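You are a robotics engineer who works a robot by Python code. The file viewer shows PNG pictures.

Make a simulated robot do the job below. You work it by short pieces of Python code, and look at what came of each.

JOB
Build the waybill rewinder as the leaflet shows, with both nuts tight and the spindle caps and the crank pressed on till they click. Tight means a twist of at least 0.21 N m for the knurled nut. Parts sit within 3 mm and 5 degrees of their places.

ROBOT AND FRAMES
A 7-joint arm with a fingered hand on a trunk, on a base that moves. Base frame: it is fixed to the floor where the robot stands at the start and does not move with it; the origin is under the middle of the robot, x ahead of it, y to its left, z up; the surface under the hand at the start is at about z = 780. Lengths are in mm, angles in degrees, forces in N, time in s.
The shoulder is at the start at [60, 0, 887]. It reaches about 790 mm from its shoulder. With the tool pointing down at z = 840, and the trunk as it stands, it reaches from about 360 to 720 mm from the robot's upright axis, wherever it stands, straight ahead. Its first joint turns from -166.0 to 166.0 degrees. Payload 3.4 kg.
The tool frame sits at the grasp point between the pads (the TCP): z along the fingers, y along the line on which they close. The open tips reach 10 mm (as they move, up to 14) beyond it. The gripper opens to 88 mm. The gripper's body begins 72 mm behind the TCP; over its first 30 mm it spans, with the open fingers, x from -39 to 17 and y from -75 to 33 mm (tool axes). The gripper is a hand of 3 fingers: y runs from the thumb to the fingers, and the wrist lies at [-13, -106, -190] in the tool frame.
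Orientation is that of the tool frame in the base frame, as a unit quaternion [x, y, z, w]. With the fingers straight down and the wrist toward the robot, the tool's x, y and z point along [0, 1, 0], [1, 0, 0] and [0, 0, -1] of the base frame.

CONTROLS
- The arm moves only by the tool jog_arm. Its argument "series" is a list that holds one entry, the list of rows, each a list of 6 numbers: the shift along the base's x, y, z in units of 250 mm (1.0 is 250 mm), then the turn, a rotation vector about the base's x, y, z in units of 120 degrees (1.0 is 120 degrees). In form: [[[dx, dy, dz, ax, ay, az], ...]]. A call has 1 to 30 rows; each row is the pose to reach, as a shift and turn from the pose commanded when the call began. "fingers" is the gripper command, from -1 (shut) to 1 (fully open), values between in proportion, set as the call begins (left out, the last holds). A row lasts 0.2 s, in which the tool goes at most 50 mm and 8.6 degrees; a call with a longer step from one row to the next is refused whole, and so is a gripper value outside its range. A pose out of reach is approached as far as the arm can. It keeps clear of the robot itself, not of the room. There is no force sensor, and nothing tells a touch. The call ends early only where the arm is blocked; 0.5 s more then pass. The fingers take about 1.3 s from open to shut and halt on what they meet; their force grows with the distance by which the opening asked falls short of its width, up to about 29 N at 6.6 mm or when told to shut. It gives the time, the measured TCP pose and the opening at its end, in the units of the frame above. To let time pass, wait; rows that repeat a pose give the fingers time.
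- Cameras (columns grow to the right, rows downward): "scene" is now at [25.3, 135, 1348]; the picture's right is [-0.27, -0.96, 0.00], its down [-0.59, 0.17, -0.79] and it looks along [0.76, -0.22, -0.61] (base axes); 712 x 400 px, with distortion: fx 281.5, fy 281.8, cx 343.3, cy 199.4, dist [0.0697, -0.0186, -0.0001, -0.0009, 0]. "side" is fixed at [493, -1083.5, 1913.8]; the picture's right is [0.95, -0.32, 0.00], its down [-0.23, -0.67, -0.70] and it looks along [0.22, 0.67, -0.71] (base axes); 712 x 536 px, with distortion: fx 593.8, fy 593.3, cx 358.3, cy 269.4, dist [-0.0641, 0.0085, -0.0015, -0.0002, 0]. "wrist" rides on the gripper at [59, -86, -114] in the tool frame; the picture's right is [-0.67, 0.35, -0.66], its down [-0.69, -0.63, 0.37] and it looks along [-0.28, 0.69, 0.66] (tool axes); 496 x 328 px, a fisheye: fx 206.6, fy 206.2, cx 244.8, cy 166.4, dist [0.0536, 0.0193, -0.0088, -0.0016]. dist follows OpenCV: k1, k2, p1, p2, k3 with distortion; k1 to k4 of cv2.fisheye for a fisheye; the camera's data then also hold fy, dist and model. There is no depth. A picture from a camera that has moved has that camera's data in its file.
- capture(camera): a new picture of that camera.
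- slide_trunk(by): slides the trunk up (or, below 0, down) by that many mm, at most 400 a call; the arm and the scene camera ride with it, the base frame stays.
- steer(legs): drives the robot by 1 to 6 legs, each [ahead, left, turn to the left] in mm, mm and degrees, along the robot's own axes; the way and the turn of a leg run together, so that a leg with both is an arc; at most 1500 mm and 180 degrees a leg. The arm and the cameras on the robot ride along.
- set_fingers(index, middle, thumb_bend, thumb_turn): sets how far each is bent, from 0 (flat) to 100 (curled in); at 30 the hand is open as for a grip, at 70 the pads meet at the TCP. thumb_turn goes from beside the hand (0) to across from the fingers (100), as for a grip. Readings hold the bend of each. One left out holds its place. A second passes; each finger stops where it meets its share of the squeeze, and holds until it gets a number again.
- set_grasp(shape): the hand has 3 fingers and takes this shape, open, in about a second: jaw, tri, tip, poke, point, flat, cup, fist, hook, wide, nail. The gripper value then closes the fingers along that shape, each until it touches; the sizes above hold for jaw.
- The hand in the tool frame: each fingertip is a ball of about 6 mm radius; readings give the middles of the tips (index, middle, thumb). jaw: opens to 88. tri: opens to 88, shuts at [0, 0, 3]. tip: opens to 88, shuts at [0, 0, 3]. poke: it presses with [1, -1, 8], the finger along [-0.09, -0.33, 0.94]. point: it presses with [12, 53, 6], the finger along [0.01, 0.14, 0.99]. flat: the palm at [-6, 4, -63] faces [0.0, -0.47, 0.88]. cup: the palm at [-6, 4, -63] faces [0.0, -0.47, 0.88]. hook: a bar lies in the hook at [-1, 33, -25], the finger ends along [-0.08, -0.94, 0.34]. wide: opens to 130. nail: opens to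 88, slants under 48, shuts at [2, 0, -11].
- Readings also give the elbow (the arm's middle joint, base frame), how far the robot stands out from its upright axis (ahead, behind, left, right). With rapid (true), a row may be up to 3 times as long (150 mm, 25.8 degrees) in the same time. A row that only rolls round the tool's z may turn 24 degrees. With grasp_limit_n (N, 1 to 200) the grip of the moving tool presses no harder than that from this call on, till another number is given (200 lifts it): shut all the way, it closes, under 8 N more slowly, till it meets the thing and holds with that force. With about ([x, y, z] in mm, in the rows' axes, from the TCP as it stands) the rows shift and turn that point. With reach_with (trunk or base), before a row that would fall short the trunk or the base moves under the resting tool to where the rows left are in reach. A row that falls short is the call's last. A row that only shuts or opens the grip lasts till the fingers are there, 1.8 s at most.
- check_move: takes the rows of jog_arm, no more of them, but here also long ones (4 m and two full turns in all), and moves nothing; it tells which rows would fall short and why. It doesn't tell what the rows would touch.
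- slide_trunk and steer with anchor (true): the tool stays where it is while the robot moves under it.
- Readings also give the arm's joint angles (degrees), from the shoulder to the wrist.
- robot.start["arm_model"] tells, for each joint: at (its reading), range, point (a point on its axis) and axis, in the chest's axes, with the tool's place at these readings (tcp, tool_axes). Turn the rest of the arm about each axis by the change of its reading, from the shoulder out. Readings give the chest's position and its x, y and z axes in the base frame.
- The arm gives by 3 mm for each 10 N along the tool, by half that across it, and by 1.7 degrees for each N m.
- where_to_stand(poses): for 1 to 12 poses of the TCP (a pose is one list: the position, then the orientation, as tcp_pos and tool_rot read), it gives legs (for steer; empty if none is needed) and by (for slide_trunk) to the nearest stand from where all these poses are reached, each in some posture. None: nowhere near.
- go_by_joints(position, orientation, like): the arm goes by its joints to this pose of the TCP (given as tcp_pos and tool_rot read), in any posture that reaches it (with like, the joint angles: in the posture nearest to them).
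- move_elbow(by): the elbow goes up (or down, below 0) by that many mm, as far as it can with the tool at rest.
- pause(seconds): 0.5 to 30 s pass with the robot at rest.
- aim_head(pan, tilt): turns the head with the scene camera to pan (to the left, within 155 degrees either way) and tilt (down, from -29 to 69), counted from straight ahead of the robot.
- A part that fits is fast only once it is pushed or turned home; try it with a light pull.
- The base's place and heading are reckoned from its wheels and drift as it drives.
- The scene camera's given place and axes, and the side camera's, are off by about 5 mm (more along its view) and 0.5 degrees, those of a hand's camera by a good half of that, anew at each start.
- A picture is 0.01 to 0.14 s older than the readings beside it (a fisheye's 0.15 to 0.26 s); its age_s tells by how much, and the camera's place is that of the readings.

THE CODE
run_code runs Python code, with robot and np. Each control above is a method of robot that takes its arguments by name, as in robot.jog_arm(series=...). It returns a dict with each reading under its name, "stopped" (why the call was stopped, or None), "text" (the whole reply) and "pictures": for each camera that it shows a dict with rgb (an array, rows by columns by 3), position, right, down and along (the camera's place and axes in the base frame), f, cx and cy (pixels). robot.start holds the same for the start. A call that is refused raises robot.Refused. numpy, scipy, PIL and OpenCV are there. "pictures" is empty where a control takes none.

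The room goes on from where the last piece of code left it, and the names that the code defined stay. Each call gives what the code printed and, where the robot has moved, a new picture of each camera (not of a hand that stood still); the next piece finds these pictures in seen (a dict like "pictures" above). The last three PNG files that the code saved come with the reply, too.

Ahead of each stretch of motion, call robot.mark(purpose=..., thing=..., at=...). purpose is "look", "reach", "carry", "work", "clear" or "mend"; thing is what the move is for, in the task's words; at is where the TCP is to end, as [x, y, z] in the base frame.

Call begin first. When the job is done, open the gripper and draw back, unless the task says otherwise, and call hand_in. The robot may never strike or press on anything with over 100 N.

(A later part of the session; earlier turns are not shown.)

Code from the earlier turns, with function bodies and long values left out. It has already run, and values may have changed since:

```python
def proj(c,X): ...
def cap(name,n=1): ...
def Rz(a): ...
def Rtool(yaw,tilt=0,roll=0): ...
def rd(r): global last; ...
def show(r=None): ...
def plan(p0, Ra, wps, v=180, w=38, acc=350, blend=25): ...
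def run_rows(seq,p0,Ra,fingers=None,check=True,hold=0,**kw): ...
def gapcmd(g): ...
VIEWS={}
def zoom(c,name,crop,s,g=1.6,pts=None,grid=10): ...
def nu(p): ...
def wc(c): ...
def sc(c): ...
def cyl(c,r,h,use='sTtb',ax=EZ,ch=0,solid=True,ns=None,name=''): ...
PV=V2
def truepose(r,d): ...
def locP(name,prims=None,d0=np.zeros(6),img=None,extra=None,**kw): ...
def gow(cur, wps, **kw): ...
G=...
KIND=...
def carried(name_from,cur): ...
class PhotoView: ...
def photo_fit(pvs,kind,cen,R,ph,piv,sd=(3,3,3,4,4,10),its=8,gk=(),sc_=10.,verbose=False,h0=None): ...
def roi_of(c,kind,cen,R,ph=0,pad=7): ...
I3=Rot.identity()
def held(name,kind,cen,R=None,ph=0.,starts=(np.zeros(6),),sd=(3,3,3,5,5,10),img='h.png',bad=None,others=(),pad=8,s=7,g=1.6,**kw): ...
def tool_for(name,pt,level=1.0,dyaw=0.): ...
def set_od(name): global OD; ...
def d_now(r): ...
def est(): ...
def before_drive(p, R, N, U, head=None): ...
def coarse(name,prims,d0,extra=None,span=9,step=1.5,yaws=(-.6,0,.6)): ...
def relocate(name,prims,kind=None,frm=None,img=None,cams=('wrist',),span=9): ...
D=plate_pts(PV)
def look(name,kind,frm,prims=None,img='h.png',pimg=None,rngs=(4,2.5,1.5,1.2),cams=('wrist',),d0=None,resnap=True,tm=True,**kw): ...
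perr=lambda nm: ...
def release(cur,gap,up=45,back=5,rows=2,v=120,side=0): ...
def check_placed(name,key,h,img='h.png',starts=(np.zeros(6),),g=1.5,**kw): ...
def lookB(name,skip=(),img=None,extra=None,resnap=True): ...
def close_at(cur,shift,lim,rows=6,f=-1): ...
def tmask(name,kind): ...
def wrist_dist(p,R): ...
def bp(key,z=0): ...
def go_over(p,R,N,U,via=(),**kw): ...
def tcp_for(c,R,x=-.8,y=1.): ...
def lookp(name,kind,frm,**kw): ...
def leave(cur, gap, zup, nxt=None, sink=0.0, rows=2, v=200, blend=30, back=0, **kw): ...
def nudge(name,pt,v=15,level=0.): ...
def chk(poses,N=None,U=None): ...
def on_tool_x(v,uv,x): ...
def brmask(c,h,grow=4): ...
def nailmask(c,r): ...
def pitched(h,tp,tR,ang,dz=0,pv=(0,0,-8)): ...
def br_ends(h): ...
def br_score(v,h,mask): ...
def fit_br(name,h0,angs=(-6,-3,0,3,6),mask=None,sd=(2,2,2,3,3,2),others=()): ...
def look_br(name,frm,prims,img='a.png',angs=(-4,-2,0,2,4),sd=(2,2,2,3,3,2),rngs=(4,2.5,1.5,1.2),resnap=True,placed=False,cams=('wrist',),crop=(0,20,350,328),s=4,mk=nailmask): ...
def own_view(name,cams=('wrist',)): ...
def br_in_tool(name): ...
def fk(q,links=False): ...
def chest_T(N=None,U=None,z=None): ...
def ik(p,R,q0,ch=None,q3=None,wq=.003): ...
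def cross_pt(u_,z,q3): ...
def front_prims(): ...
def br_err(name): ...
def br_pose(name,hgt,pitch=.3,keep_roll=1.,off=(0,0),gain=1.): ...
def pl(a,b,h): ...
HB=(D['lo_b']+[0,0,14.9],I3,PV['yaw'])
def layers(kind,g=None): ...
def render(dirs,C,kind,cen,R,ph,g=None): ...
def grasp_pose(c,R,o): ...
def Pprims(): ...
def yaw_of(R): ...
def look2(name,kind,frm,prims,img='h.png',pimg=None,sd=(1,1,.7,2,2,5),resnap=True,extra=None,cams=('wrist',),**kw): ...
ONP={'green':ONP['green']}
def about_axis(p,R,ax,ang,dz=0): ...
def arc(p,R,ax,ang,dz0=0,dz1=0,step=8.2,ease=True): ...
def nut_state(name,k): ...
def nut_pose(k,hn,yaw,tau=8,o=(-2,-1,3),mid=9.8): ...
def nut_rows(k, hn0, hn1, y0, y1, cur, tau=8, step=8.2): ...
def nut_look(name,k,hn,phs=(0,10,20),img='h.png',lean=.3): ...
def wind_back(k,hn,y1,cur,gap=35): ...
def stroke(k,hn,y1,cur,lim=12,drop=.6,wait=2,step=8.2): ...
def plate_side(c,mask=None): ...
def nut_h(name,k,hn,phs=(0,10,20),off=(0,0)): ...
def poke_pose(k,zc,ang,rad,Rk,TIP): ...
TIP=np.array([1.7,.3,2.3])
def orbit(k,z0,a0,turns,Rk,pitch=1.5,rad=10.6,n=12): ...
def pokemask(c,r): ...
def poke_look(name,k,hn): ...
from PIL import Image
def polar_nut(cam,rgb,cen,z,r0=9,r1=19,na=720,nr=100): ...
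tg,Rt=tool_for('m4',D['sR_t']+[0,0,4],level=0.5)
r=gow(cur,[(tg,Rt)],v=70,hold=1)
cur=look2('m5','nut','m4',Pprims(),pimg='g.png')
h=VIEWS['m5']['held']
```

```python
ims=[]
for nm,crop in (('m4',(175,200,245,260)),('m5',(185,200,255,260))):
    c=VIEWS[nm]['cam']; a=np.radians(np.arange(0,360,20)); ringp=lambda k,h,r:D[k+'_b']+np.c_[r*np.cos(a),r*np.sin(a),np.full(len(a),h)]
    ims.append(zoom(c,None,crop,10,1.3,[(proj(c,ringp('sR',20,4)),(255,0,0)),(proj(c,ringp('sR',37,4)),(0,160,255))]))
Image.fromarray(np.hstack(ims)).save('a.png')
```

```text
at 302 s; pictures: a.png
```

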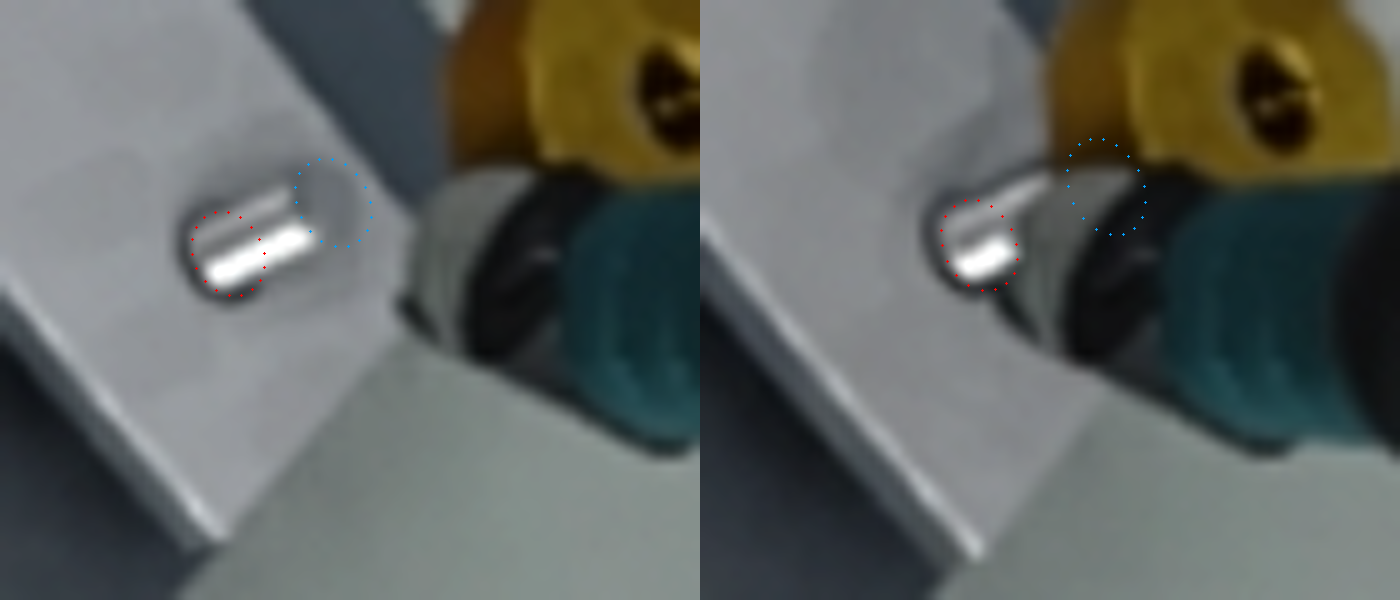

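```python
off=np.array([-0.15,0.45,0])
tg,Rt=tool_for('m5',D['sR_t']+off+[0,0,-9],level=0)
r=gow(cur,[(tg,Rt)],v=18,hold=1)
cur=look2('m6','nut','m5',Pprims()); h=VIEWS['m6']['held']; print(h[0]-D['sR_b'],cur[0]-tg)
```

```text
rows 5 t 303.0 tcp [945.5, 121.7, 842.1] moved-asked [-0.   0.8  9.2] gap 18.9 q [3.9, 75.0, -3.8, 32.4, 35.2, 34.8, -43.9]
m6 d [10.43, -15.67, 1.03, -0.11, 0.16, -0.84] sd [0.12, 0.15, 0.18, 0.07, 0.08, 0.05] n 230 rms 0.17 true [955.33, 106.11, 842.43]
m6 nut cost 378 c [956.89, 102.41, 831.8] lean [0.16, 0.29] ph 11.24 | in tool [-4.07, -1.97, 10.42] axis [0.7, 7.91] sd [0.43, 0.14, 0.38, 0.76, 0.64, 2.47]
[ 1.8  1.  37.9] [-0.1  0.9  8.7]
at 303 s; pictures: scene, wrist, side, h.png
```

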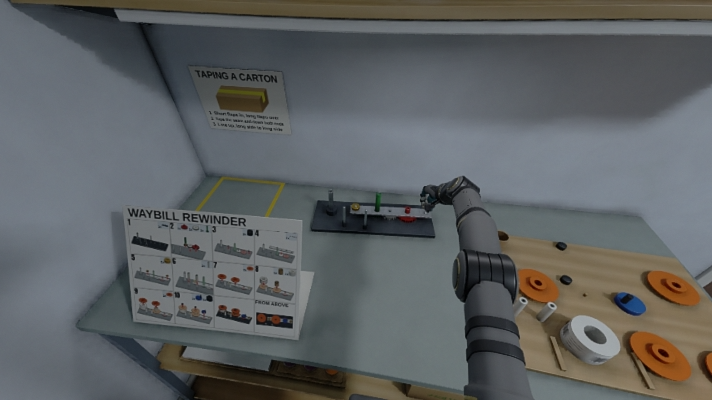

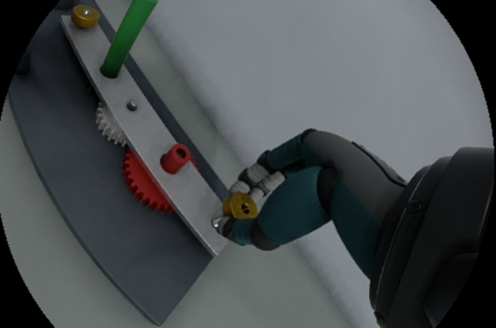

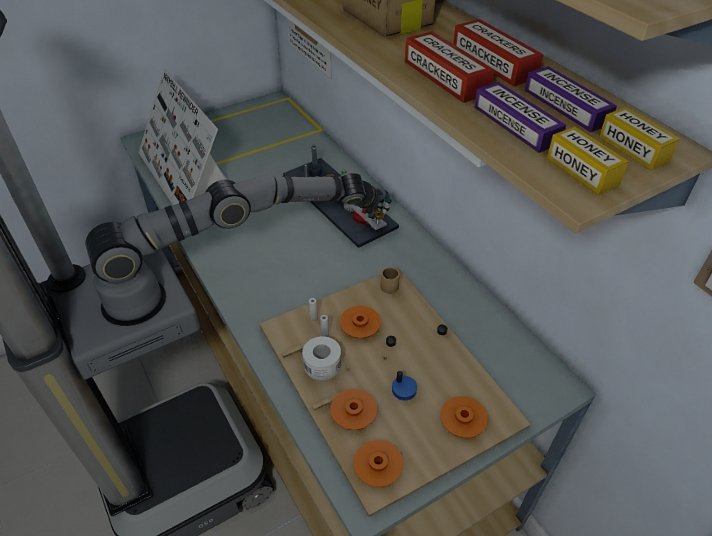

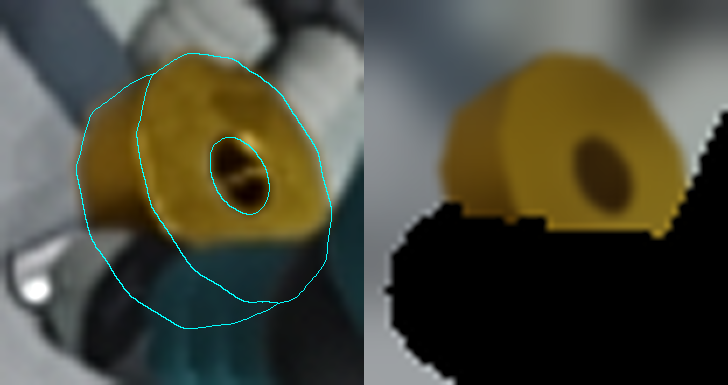

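```python
robot.mark(purpose='mend',thing='second knurled nut',at=[float(x) for x in cur[0]])
r=gow(cur,[(cur[0]+[0,0,8.2],None)],v=30,hold=1)
cur=look2('m7','nut','m5',Pprims()); h=VIEWS['m7']['held']; print(h[0]-D['sR_b'],last['fingertips'])
def nut_at(name,k,hn,ph=11):
    v=VIEWS[name]; cen=D[k+'_b']+[0,0,hn]; c0=np.r_[v['held'][0][:2],cen[2]]; pv=[PhotoView(v['cam'],roi_of(v['cam'],'nut',c0,I3,0,8),tmask(name,'nut'))]
    b_=photo_fit(pv,'nut',c0,I3,ph,c0,sd=(3,3,.01,2,2,12),its=8); print('  with h fixed',np.round(b_[0][0]-cen,2).tolist(),round(b_[1]),np.degrees(b_[0][1].as_rotvec()).round(1)); return b_[0][0]-cen
for nm in ('m6','m7'): nut_at(nm,'sR',37.1)
```

```text
rows 2 t 303.7 tcp [946.5, 120.9, 842.6] moved-asked [ 1.  -0.8 -7.7] gap 18.2 q [3.9, 74.6, -4.0, 32.6, 35.0, 35.3, -43.5]
m7 d [9.83, -14.26, -0.32, -0.08, 0.08, -0.85] sd [0.12, 0.15, 0.17, 0.07, 0.08, 0.05] n 230 rms 0.18 true [955.49, 106.35, 843.27]
m7 nut cost 371 c [956.3, 102.53, 832.28] lean [1.19, 0.37] ph 10.86 | in tool [-3.8, -2.67, 10.69] axis [0.29, 8.54] sd [0.39, 0.14, 0.34, 0.95, 0.65, 1.57]
[ 1.2  1.1 38.3] [[4.9, 13.3, 3.9], [-8.6, 15.4, 3.1], [0.8, -17.6, 2.2]]
  with h fixed [2.73, 1.06, 0.0] 362 [-0.2 -0.1  0. ]
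  with h fixed [2.87, 1.08, 0.0] 344 [-0.5 -0.1  0. ]
at 304 s; pictures: scene, wrist, side, h.png
```

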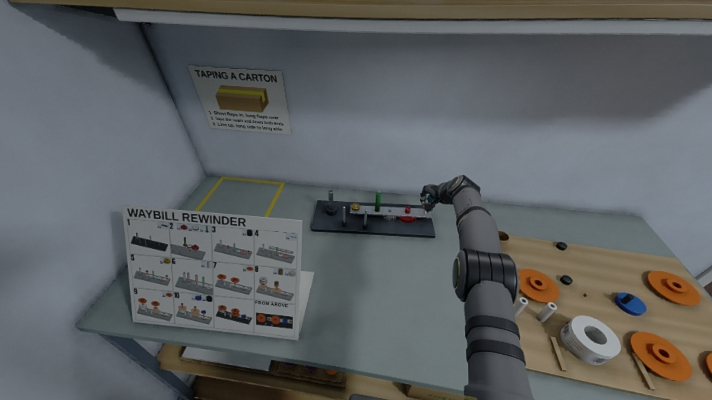

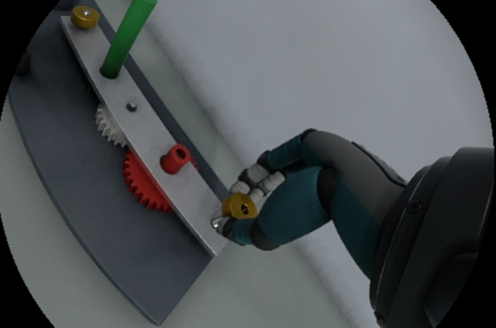

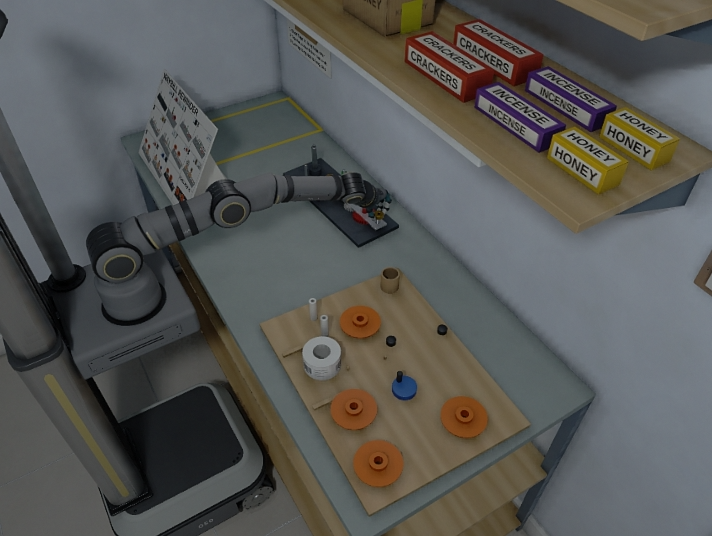

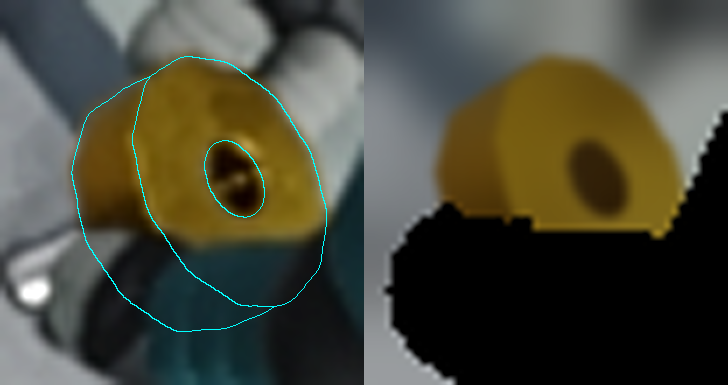

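```python
r=gow(cur,[(cur[0]+[-2.8,-0.7,0],None)],v=6,hold=1)
cur=look2('m8','nut','m7',Pprims()); h=VIEWS['m8']['held']; print(h[0]-D['sR_b'],last['fingertips'])
for hh in (37.1,36): nut_at('m8','sR',hh)
```

```text
rows 3 t 304.8 tcp [944.4, 119.8, 841.1] moved-asked [ 0.7 -0.4 -1.5] gap 17.3 q [4.1, 73.0, -3.1, 36.0, 35.4, 33.8, -45.0]
m8 d [10.55, -14.18, 0.44, -0.16, 0.12, -0.83] sd [0.12, 0.15, 0.17, 0.06, 0.08, 0.05] n 227 rms 0.16 true [952.99, 105.15, 840.81]
m8 nut cost 361 c [953.17, 101.37, 829.38] lean [1.39, -1.42] ph 11.2 | in tool [-3.46, -3.23, 11.07] axis [-1.33, 7.74] sd [0.4, 0.13, 0.35, 0.94, 0.62, 1.98]
[-1.9 -0.  35.4] [[4.9, 13.3, 3.9], [-9.1, 15.8, 3.8], [0.8, -17.6, 2.2]]
  with h fixed [-3.89, -0.24, 0.0] 396 [0.8 1.8 0. ]
  with h fixed [-2.33, -0.1, 0.0] 364 [1.1 0.7 0. ]
at 305 s; pictures: scene, wrist, side, h.png
```

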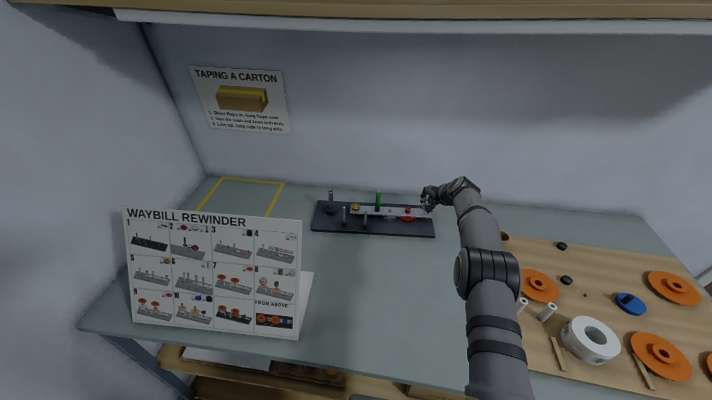

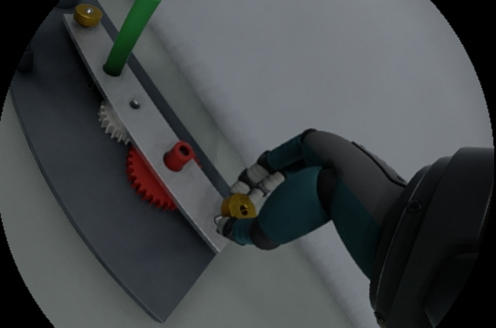

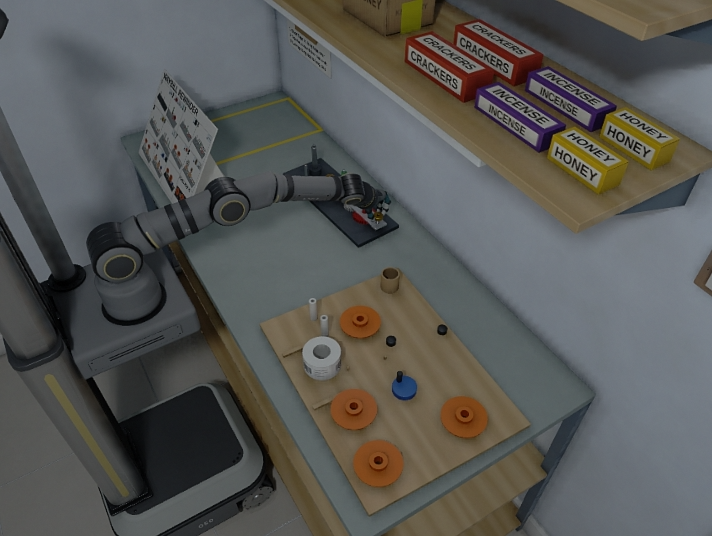

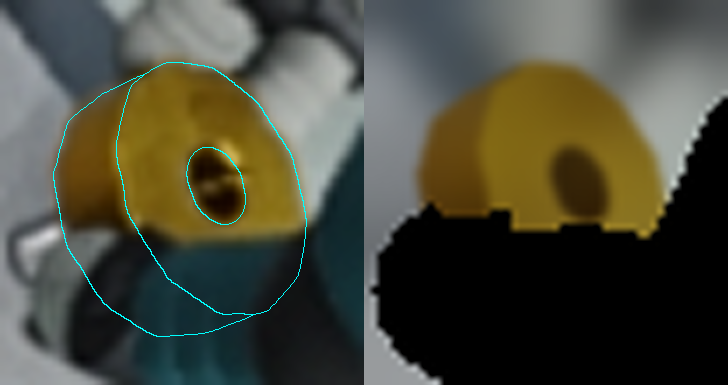

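```python
hh=nut_h('m8','sR',34.3,phs=(11,),off=(0.1,0.35)); print(hh)
tg=cur[0]+[0.3,0,24.4-hh[0]]
robot.mark(purpose='work',thing='second knurled nut',at=[float(x) for x in tg])
r=gow(cur,[(tg,None)],v=22,hold=1)
cur=look2('m9','nut','m8',Pprims()); h=VIEWS['m9']['held']; print(h[0]-D['sR_b'],last['fingertips'],cur[0]-tg)
hh=nut_h('m9','sR',25,phs=(11,),off=(0.1,0.35)); print(hh)
```

```text
(np.float64(34.19), np.float64(11.3), 366)
rows 3 t 305.7 tcp [942.4, 121.7, 831.3] moved-asked [-2.3  1.9 -0. ] gap 18.6 q [4.2, 74.3, -2.8, 35.2, 35.4, 33.3, -45.4]
m9 d [10.21, -14.5, 0.9, -0.09, 0.13, -1.0] sd [0.11, 0.15, 0.17, 0.07, 0.07, 0.05] n 217 rms 0.17 true [952.7, 105.72, 832.81]
m9 nut cost 339 c [952.79, 102.08, 821.43] lean [0.69, -0.91] ph 11.25 | in tool [-3.28, -3.21, 11.03] axis [-0.53, 7.32] sd [0.43, 0.14, 0.38, 1.0, 0.77, 1.63]
[-2.3  0.7 27.5] [[4.9, 13.3, 3.9], [-8.7, 16.0, 3.4], [0.8, -17.6, 2.2]] [-0.6  0.6  1.8]
(np.float64(25.52), np.float64(14.5), 327)
at 306 s; pictures: scene, wrist, side, h.png
```

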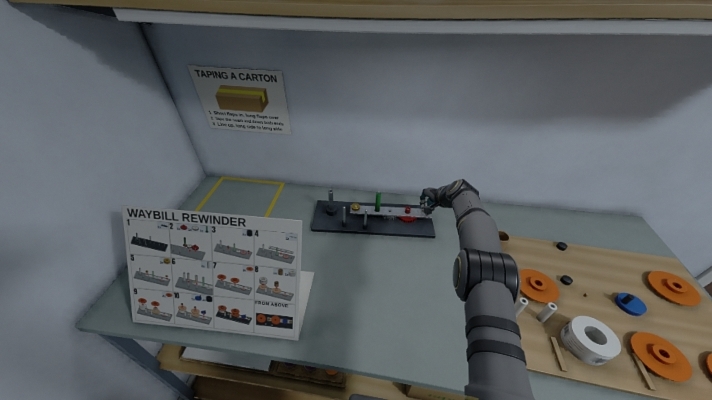

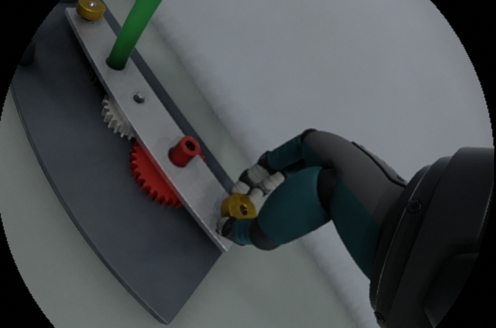

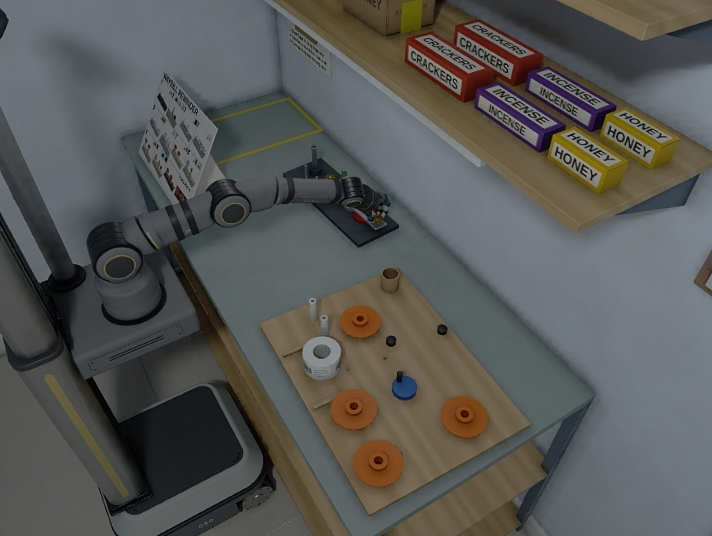

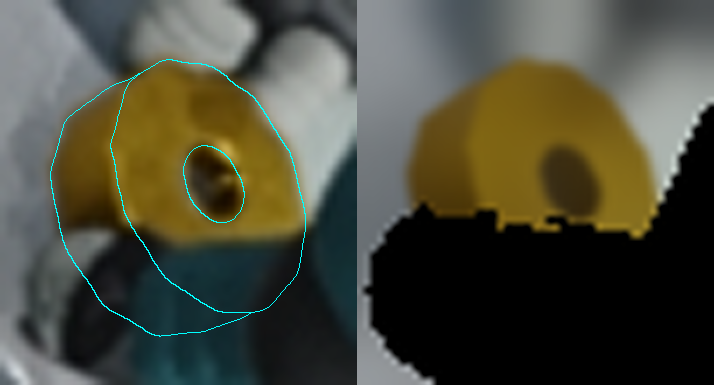

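```python
OFF={'sR':np.array([0.1,0.35,0]),'sL':np.zeros(3)}
def turn_rows(c,cur,dy,drop,step=8.2):
    n=max(2,int(np.ceil(abs(dy)/step+.6))); w=np.ones(n); w[0]=w[-1]=.7; f_=np.cumsum(w)/w.sum()
    return [(c+Rz(dy*x).apply(cur[0]-c)-[0,0,drop*x],Rz(dy*x)*cur[1]) for x in f_]
print(yaw_of(cur[1]))
seq=turn_rows(D['sR_b']+OFF['sR'],cur,-14-yaw_of(cur[1]),0.3)
r=run_rows(seq,*cur); show(r); print(last['fingertips']); cmd=seq[-1]
cur,h_,ph=nut_look('m10','sR',25); print(cur[0]-cmd[0])
```

```text
30.955388380494618
t 308.0 tcp [945.8, 120.7, 831.0] rot [0.78, 0.622, 0.048, 0.047] gap 19.3 bend [63.0, 61.0, 60.0, 100.0] 
  q [-20.1, 80.1, -49.1, 37.0, 28.0, 34.3, 32.8] base [219.8, -57.3, 13.6] chest [225.1, -58.7, 1039.2] stopped None
[[6.8, 13.2, 4.3], [-9.3, 15.9, 3.6], [0.8, -17.6, 2.2]]
m10 d [12.28, -16.69, -2.94, 0.03, 0.21, -0.82] sd [0.26, 0.39, 0.34, 0.11, 0.1, 0.09] n 134 rms 0.39 true [957.58, 105.51, 829.6]
  NUT off [0.2 0.2] h 24.41 phase 9.7 costs [(np.float64(8.7), 329), (np.float64(9.7), 327), (np.float64(11.8), 327)] | tool yaw -13.8 axis in tool [-4.6 -1.6  1.2]
[ 1.4 -0.8 -2.9]
at 308 s; pictures: scene, wrist, side, h.png
```

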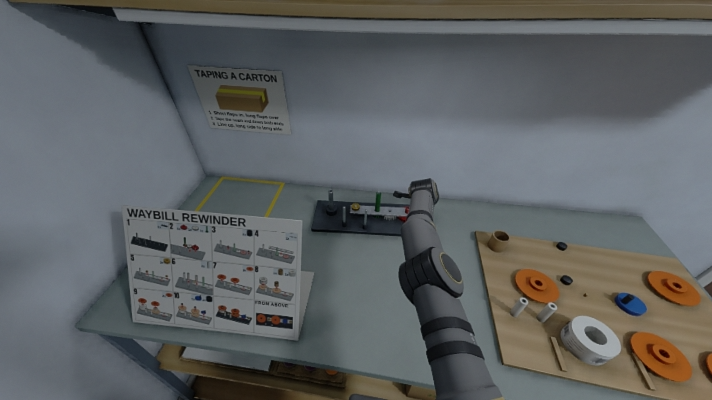

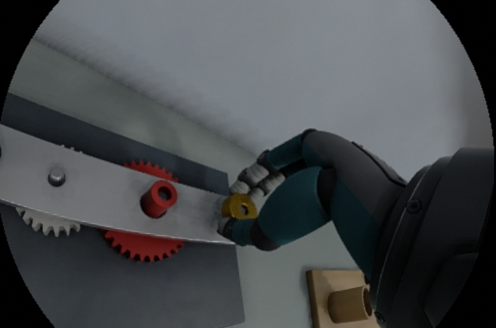

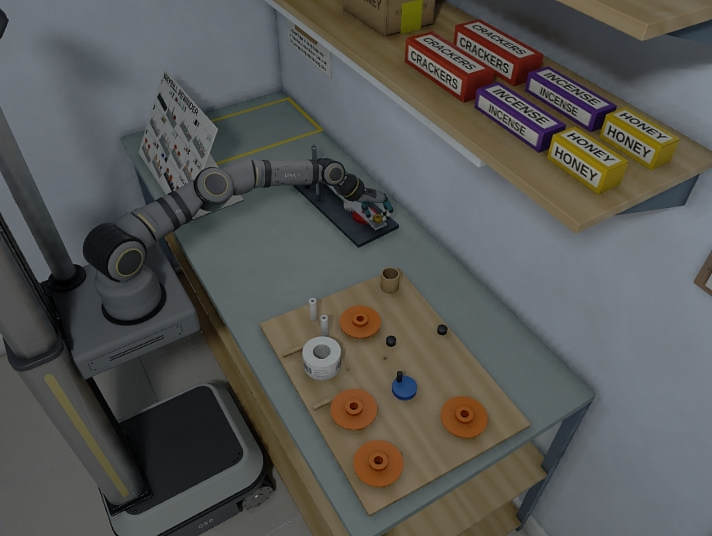

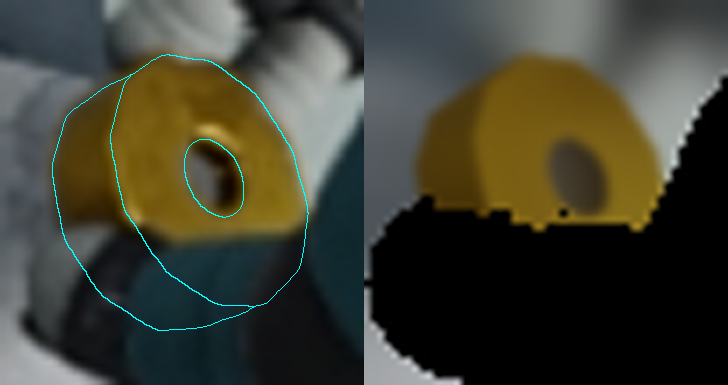

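```python
_Pp0=Pprims
def Pprims():
    L=_Pp0()
    if 'crank' not in ONP: L+=[cyl(D['re_b']+[0,0,20],G['red_r'],G['red_h']-20,'stT',ns=10,name='hub')]
    return L
cur,h_,ph=nut_look('m10','sR',24.5,img=None)
Rk=Rtool(10,10); hn=24.4
top=poke_pose('sR',62,190,14,Rk,TIP)[0]
robot.mark(purpose='reach',thing='second knurled nut',at=[float(x) for x in poke_pose('sR',33.5,190,21,Rk,TIP)[0]])
seq=[cur]*1+plan(cur[0],cur[1],[(cur[0]+[0,0,16],None,100),(top,Rk)],v=120,blend=6)
r=run_rows(seq,*cur,fingers=gapcmd(36)); show(r)
r=rd(robot.set_grasp(shape='poke')); show(r); cmd=(top,Rk)
cur,hh=poke_look('m11','sR',hn); print(cur[0]-top,last['fingertips'])
```

```text
m10 d [12.45, -16.83, -3.19, 0.04, 0.19, -0.83] sd [0.17, 0.12, 0.21, 0.09, 0.09, 0.09] n 161 rms 0.37 true [957.76, 105.37, 829.35]
  NUT off [0.2 0.2] h 24.40 phase 11.2 costs [(np.float64(9.8), 321), (np.float64(11.2), 320), (np.float64(12.7), 321)] | tool yaw -13.8 axis in tool [-4.5 -1.8  0.9]
t 311.1 tcp [929.5, 111.9, 858.8] rot [0.636, 0.767, 0.065, 0.058] gap 35.4 bend [53.0, 53.0, 53.0, 100.0] 
  q [-8.7, 59.3, -17.0, 60.8, 30.1, 15.5, -16.8] base [219.8, -57.2, 13.6] chest [225.0, -59.0, 1039.2] stopped None
t 312.7 tcp [929.4, 112.0, 858.6] rot [0.636, 0.767, 0.065, 0.057] gap 0.0 bend [67.0, 90.0, 100.0, 92.0] 
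  q [-8.7, 59.3, -17.1, 60.8, 30.1, 15.5, -16.7] base [219.8, -57.2, 13.6] chest [225.0, -59.0, 1039.2] stopped None
m11 d [10.65, -14.95, -0.31, -0.03, 0.13, -0.95] sd [0.15, 0.11, 0.15, 0.07, 0.08, 0.07] n 213 rms 0.17 true [939.37, 97.34, 858.79]
  tip [-10.4  -2.2  61.9]
  NUT h 24.12 phase 13.3 [(np.float64(24.1), 353), (np.float64(24.1), 353), (np.float64(24.1), 352), (np.float64(24.1), 350), (np.float64(24.1), 350), (np.float64(24.2), 353)]
[-1.5  0.2  0.6] [[1.0, 5.0, 3.9], [-7.5, -3.9, -34.6], [9.6, 2.2, -31.3]]
at 313 s; pictures: scene, wrist, side, h.png
```

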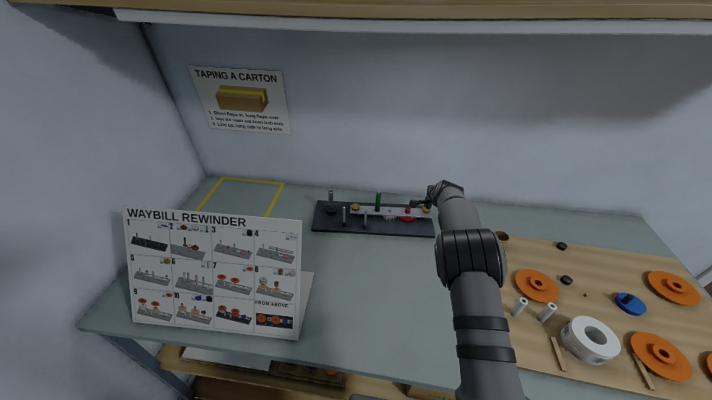

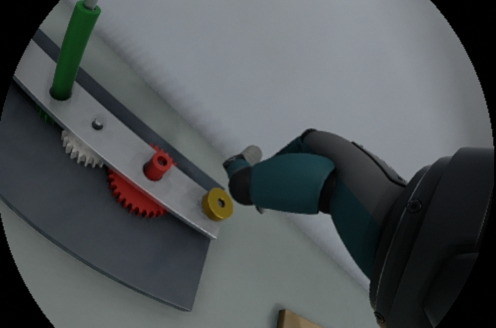

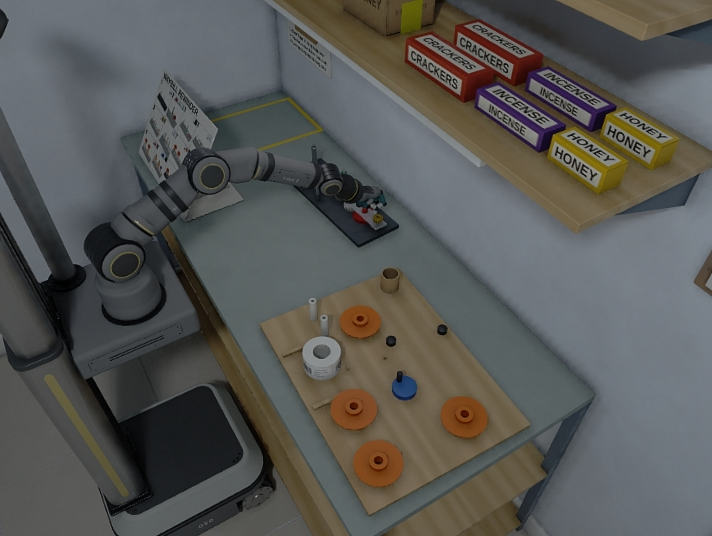

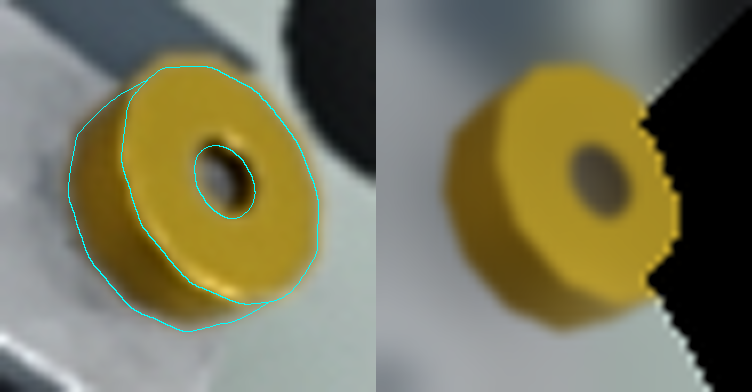

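```python
D['sR_b']=D['sR_b']+[.15,.55,0]; D['sR_t']=D['sR_t']+[.15,.55,0]; OFF['sR']=np.zeros(3)
pa=poke_pose('sR',50,190,24,Rk,TIP)[0]; pb=poke_pose('sR',34,190,24,Rk,TIP)[0]
seq=plan(cur[0],cur[1],[(pa,Rk),(pb,Rk,50)],v=60,blend=4)
r=run_rows(seq,*cur); print(last['fingertips']); cmd=(pb,Rk)
robot.mark(purpose='work',thing='second knurled nut',at=[float(x) for x in poke_pose('sR',30,190,13.8,Rk,TIP)[0]])
seq=[poke_pose('sR',34,190-a_,rad_,Rk,TIP) for a_,rad_ in ((5,19.5),(25,16),(55,13.8))]+orbit('sR',34,135,4+10/12,Rk,pitch=.85,rad=13.8)
print(len(seq))
r=run_rows(seq,*cmd); cmd=seq[-1]; show(r)
cur,hh=poke_look('m12','sR',20.5); print(cur[0]-cmd[0],last['fingertips'])
```

```text
[[1.6, 1.4, 2.2], [-8.4, -3.9, -39.8], [4.5, -4.2, -34.1]]
61
t 327.9 tcp [936.4, 102.6, 827.2] rot [0.637, 0.766, 0.07, 0.06] gap 0.0 bend [66.0, 93.0, 100.0, 100.0] 
  q [-7.4, 64.0, -16.7, 58.6, 36.7, 12.8, -23.1] base [219.8, -57.3, 13.6] chest [225.8, -60.2, 1039.6] stopped None
m12 d [10.97, -14.18, -1.32, 0.01, 0.01, -0.82] sd [0.92, 0.47, 1.01, 0.12, 0.12, 0.27] n 19 rms 0.54 true [945.55, 91.5, 825.87]
  tip [-4.4 -9.4 28.8]
  NUT h 16.18 phase 1.7 [(np.float64(16.2), 271), (np.float64(24.1), 284), (np.float64(23.9), 282), (np.float64(16.3), 273), (np.float64(24.1), 282), (np.float64(23.8), 282)]
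[ 4.  -5.1 -0.2] [[0.1, 4.7, 4.0], [-6.9, -4.1, -40.2], [4.5, -4.2, -34.1]]
at 329 s; pictures: scene, wrist, side, h.png
```

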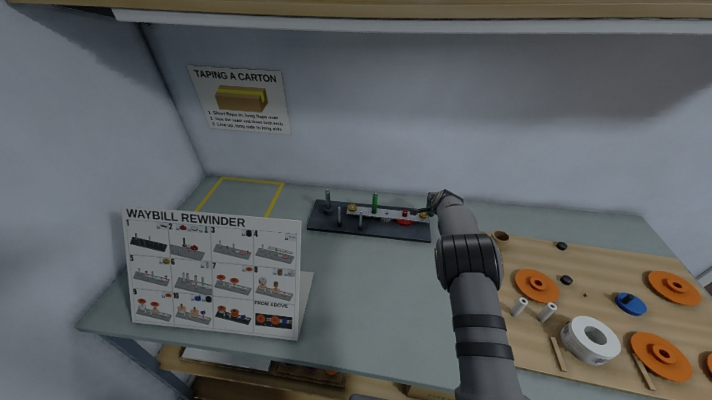

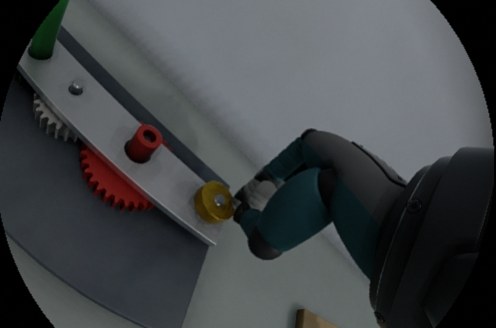

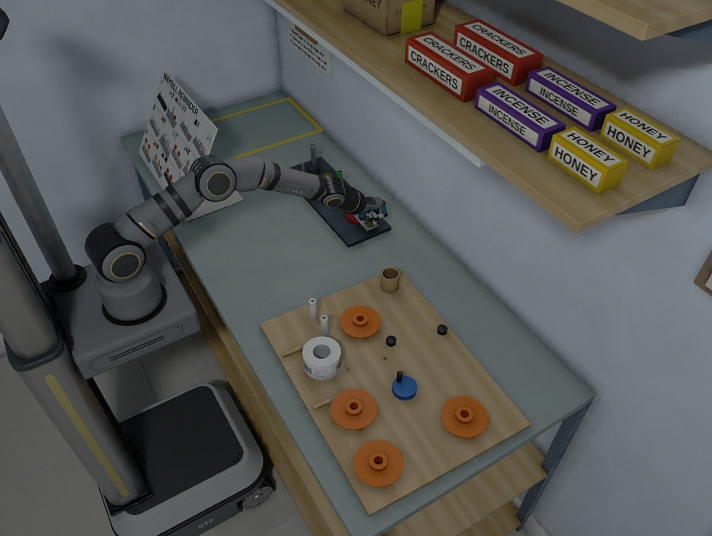

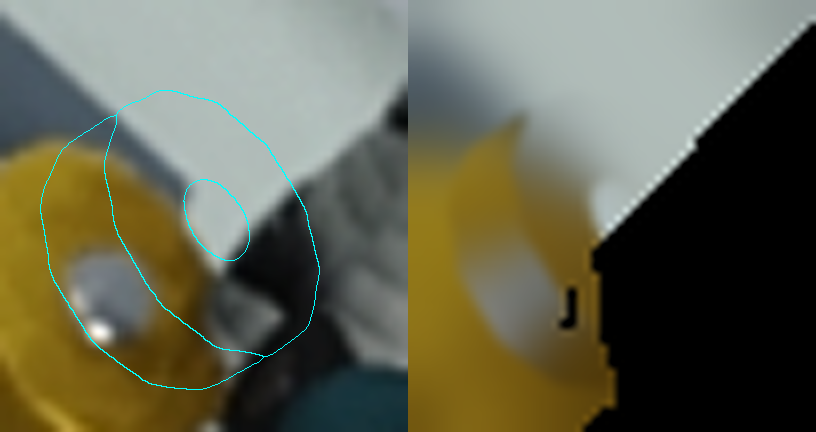

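```python
set_od('m11')
print(PV); 
print({k:np.round(v,2).tolist() for k,v in D.items()}); print(HB)
```

```text
{'x': 906.5830360581738, 'y': 259.74633871496525, 'yaw': 17.030904782938308, 'z': 793.9433527940998, 'a_sup': 160.5076381446979, 'a_sL': 75.32155618831973, 'a_id': -44.02649045593286, 'a_re': -104.04178385228191, 'a_sR': -165.59777663949959, 'a_rA': 110.02034928406363, 'b_rA': -62.4214539497278, 'a_rB': 39.89887304880798, 'b_rB': -68.32219444067401, 'h_sup': 105.5, 'h_s': 37.10215056002719, 'h_lo': 105.5, 'h_id': 26.4819927269899, 'h_re': 32.62446492529883, 'h_r': 86.43832034648091, 'aL': 220.154524650086, 'aR': -189.67370029833933, 'bF': -85.44559945076203, 'bB': 59.35810301511426, 'th': 11.496886959186014, 'r_boss': 20.172721875559365, 'h_boss': 19.56661726273319, 'r_sup': 8.426981805966847, 'h_sh': 94.0, 'r_p': 3.8586585632362116, 'r_rb': 8.036131736450503, 'h_rb': 18.0, 'r_r': 4.152014105280163}
{'sup_t': [859.57, 413.22, 899.44], 'rA_t': [814.68, 346.66, 880.38], 'rB_t': [829.57, 277.88, 880.38], 'lo_t': [906.58, 259.75, 899.44], 'lo_b': [906.58, 259.75, 793.94], 'cA': [760.4, 445.22, 793.94], 'cB': [880.44, 53.36, 793.94], 'cC': [1018.89, 95.78, 793.94], 'cD': [898.86, 487.63, 793.94], 'sL_t': [884.52, 331.76, 831.05], 'sL_b': [884.52, 331.76, 793.94], 'sR_t': [955.23, 101.96, 831.05], 'sR_b': [955.23, 101.96, 793.94], 'id_t': [919.48, 217.65, 820.43], 'id_b': [919.48, 217.65, 793.94], 're_t': [937.06, 160.27, 826.57], 're_b': [937.06, 160.27, 793.94]}
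(array([906.6, 259.7, 808.8]), Rotation.from_matrix(array([[1., 0., 0.],
                            [0., 1., 0.],
                            [0., 0., 1.]])), 17.030904782938308)
at 329 s; pictures: none, as the robot has not moved
```

```python
import copy
PV_start=dict(PV)
def set_plate(x,y,yaw):
    global HB
    o=np.array([PV['x'],PV['y'],0]); n=np.array([x,y,0]); Q=Rz(yaw-PV['yaw']); dyw=yaw-PV['yaw']; T=lambda p:n+Q.apply(np.array(p)-o)
    for k in D: D[k]=T(D[k])
    HB=(T(HB[0]),HB[1],HB[2]+dyw)
    for k in list(ONP): ONP[k]=(T(ONP[k][0]),ONP[k][1],ONP[k][2]+dyw)
    PV.update(x=x,y=y,yaw=yaw)
def plate_from_d(name,d_known):
    # the fit 'd' found against the old plate place, and the known d: move the plate so that they agree
    v=VIEWS[name]; pf,Rf=truepose(v['r'],v['d']); pk,Rk_=truepose(v['r'],d_known); dy=d_known[5]-v['d'][5]
    o=np.array([PV['x'],PV['y'],pf[2]]); n=pk+Rz(dy).apply(o-pf); return n[0],n[1],PV['yaw']+dy
v=VIEWS['m12']; dk=d_now(v['r']); pm=pokemask(wc(v['wrist']),v['r'])
best=[]
d1=coarse('m12',Pprims(),dk+[14,-10,0,0,0,3],pm,span=12,step=2,yaws=(-2,-1,0,1,2)); print(d1-dk)
cur_=locP('m12',Pprims(),d1,extra=pm,img='g.png',rngs=(4,2.5,1.5,1.2),prior=np.array([5,5,1.5,.12,.12,2.]))
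print(plate_from_d('m12',dk),PV['x'],PV['y'],PV['yaw'])
```

```text
[24. -2.  0.  0.  0.  4.]
m12 d [34.15, -18.0, -0.97, -0.07, 0.19, 2.77] sd [0.13, 0.09, 0.13, 0.08, 0.08, 0.1] n 199 rms 0.2 true [968.73, 87.69, 826.23]
(np.float64(894.2761654582787), np.float64(266.3722787105445), np.float64(13.307180683020025)) 906.5830360581738 259.74633871496525 17.030904782938308
at 329 s; pictures: g.png
```

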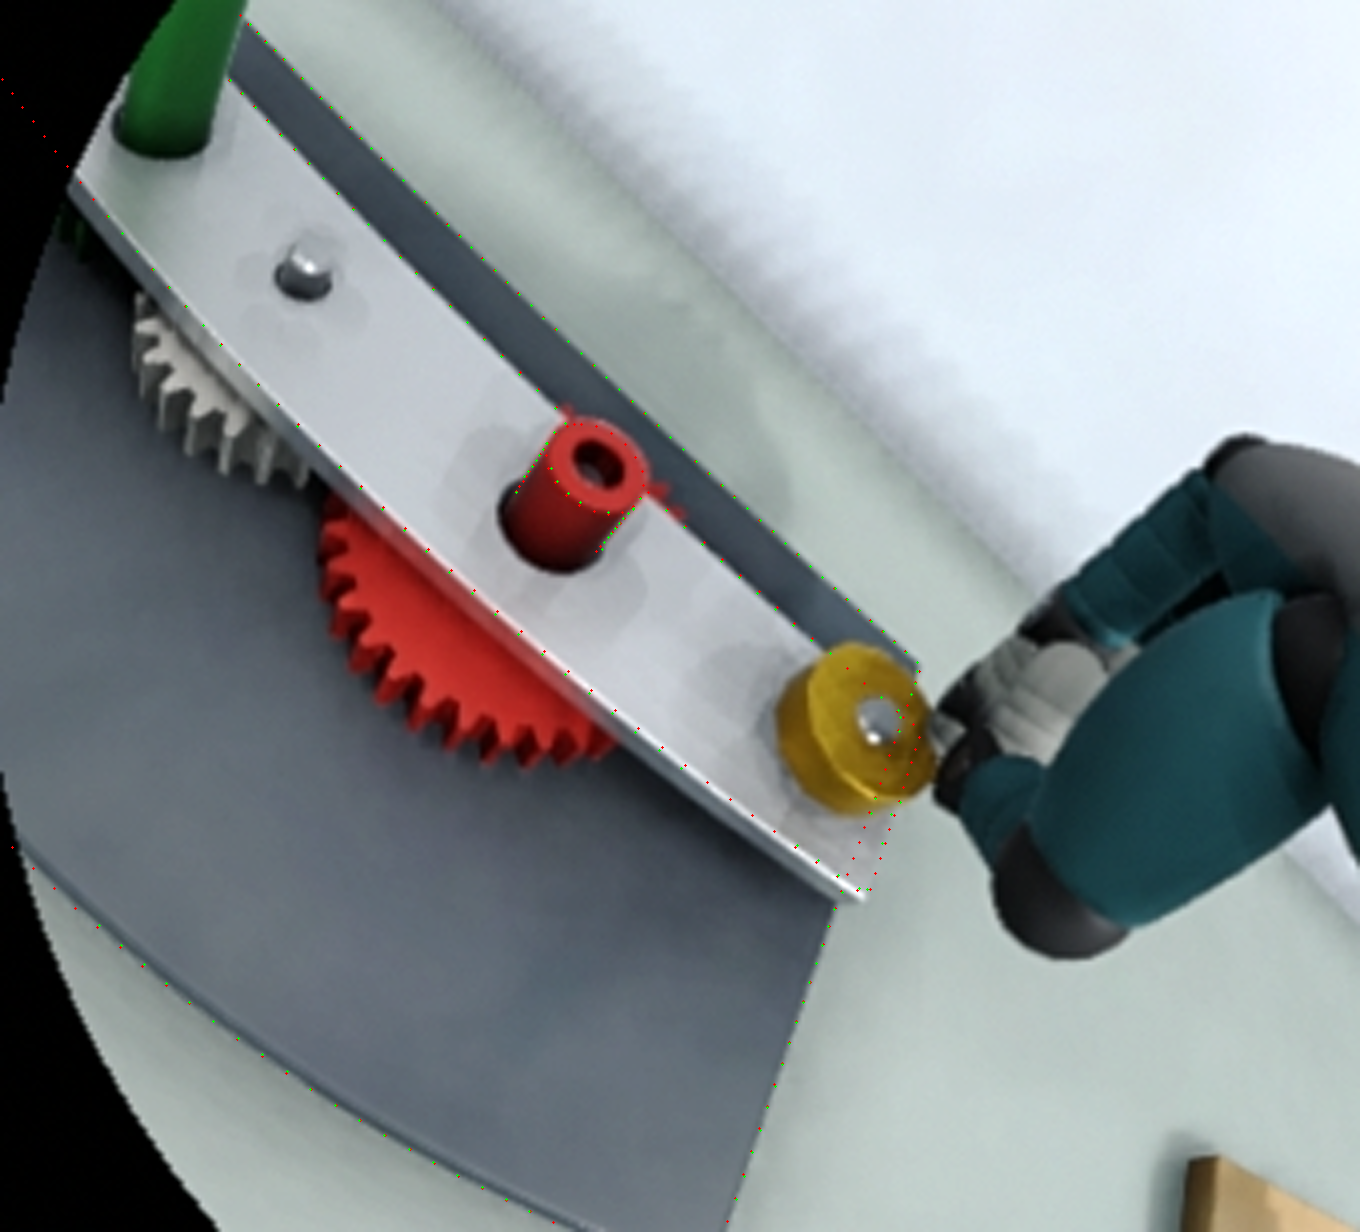

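```python
set_plate(*[float(x) for x in plate_from_d('m12',dk)])
print(plate_side(sc(cap('side',8))))
cur,hh=poke_look('m13','sR',20.5); print(cur[0]-cmd[0],last['fingertips'])
print({k:np.round(nu(D[k]),1).tolist() for k in ('sup_t','lo_t','re_t','sR_t','rA_t','rB_t')})
```

```text
({'x': 0.84, 'y': 0.35, 'w': -0.21}, 224, np.float64(0.11))
m13 d [10.58, -15.01, -0.92, -0.07, 0.22, -0.94] sd [0.14, 0.09, 0.14, 0.09, 0.08, 0.11] n 174 rms 0.2 true [945.17, 90.67, 826.27]
  tip [ 17.8 -14.1  29.2]
  NUT h 19.29 phase 1.9 [(np.float64(19.3), 400), (np.float64(19.3), 401), (np.float64(19.3), 401), (np.float64(19.3), 407), (np.float64(19.4), 407), (np.float64(19.3), 407)]
[ 3.7 -5.9  0.2] [[0.1, 4.7, 4.0], [-6.9, -4.1, -40.2], [4.5, -4.2, -34.1]]
{'sup_t': [929.3, 223.8, 899.4], 'lo_t': [931.0, 63.3, 899.4], 're_t': [932.1, -40.8, 826.6], 'sR_t': [933.0, -101.9, 831.0], 'rA_t': [867.4, 172.6, 880.4], 'rB_t': [862.2, 102.4, 880.4]}
at 329 s; pictures: h.png
```

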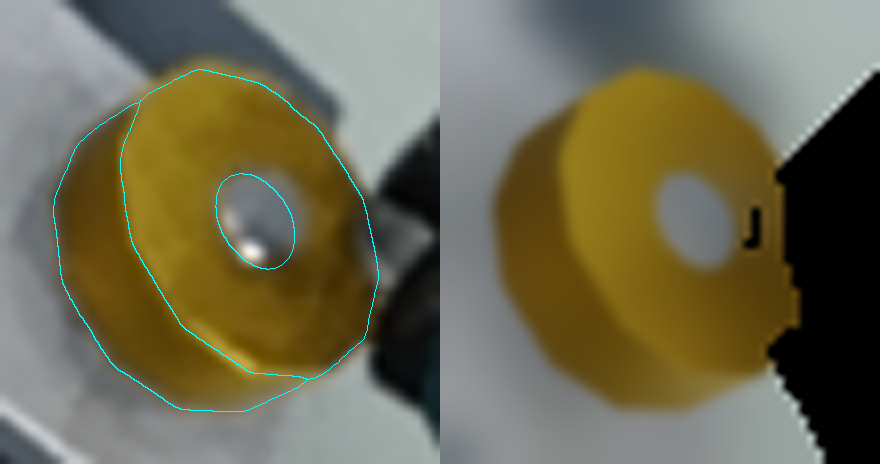

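```python
KIND.setdefault('nut2','nut')
hn=19.7; g=nut_pose('sR',hn,25,8); top=g[0]+[0,0,28]
robot.mark(purpose='reach',thing='second knurled nut',at=[float(x) for x in nut_pose('sR',hn,42)[0]])
u_=np.array([17.8,-14.1,0]); u_/=np.linalg.norm(u_)
p1=cur[0]+4*u_+[0,0,3]; p2=p1+[0,0,24]
r=gow(cmd,[(p1,None,60),(p2,None,100),(top,g[1],100)],blend=6)
r=rd(robot.set_grasp(shape='jaw')); show(r)
cur,hn3,ph3=nut_look('m14','sR',hn); print(cur[0]-top,last['fingertips'])
print(plate_side(sc(cap('side',8))))
for y in (45,40,-15,-22):
    p,R=nut_pose('sR',hn,y); print(y,round(wrist_dist(p,R),1))
```

```text
rows 6 t 330.4 tcp [920.5, 123.0, 854.1] moved-asked [-6.6  9.2 -1.6] gap 0.0 q [0.9, 60.2, -4.2, 57.1, 38.3, 22.3, -44.5]
t 331.3 tcp [920.7, 122.8, 854.0] rot [0.527, 0.847, 0.063, 0.038] gap 77.3 bend [31.0, 36.0, 37.0, 99.0] 
  q [1.0, 60.2, -4.2, 57.1, 38.3, 22.3, -44.5] base [219.8, -57.2, 13.6] chest [224.9, -59.2, 1039.6] stopped None
m14 d [11.64, -14.55, 0.11, -0.04, 0.05, -0.7] sd [0.12, 0.1, 0.15, 0.06, 0.07, 0.05] n 254 rms 0.16 true [932.56, 108.17, 855.29]
  NUT off [-0.2  0.3] h 19.41 phase 2.8 costs [(np.float64(0.7), 393), (np.float64(2.8), 393), (np.float64(29.3), 394)] | tool yaw 25.5 axis in tool [-2.2 -5.7 31.6]
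[0.3 0.4 0.7] [[5.6, 47.9, 1.9], [-9.0, 42.7, 3.6], [-0.5, -46.5, 1.8]]
({'x': 0.87, 'y': 0.29, 'w': -0.23}, 206, np.float64(0.07))
45 560.3
40 552.8
-15 543.8
-22 552.7
at 331 s; pictures: scene, wrist, side, h.png
```

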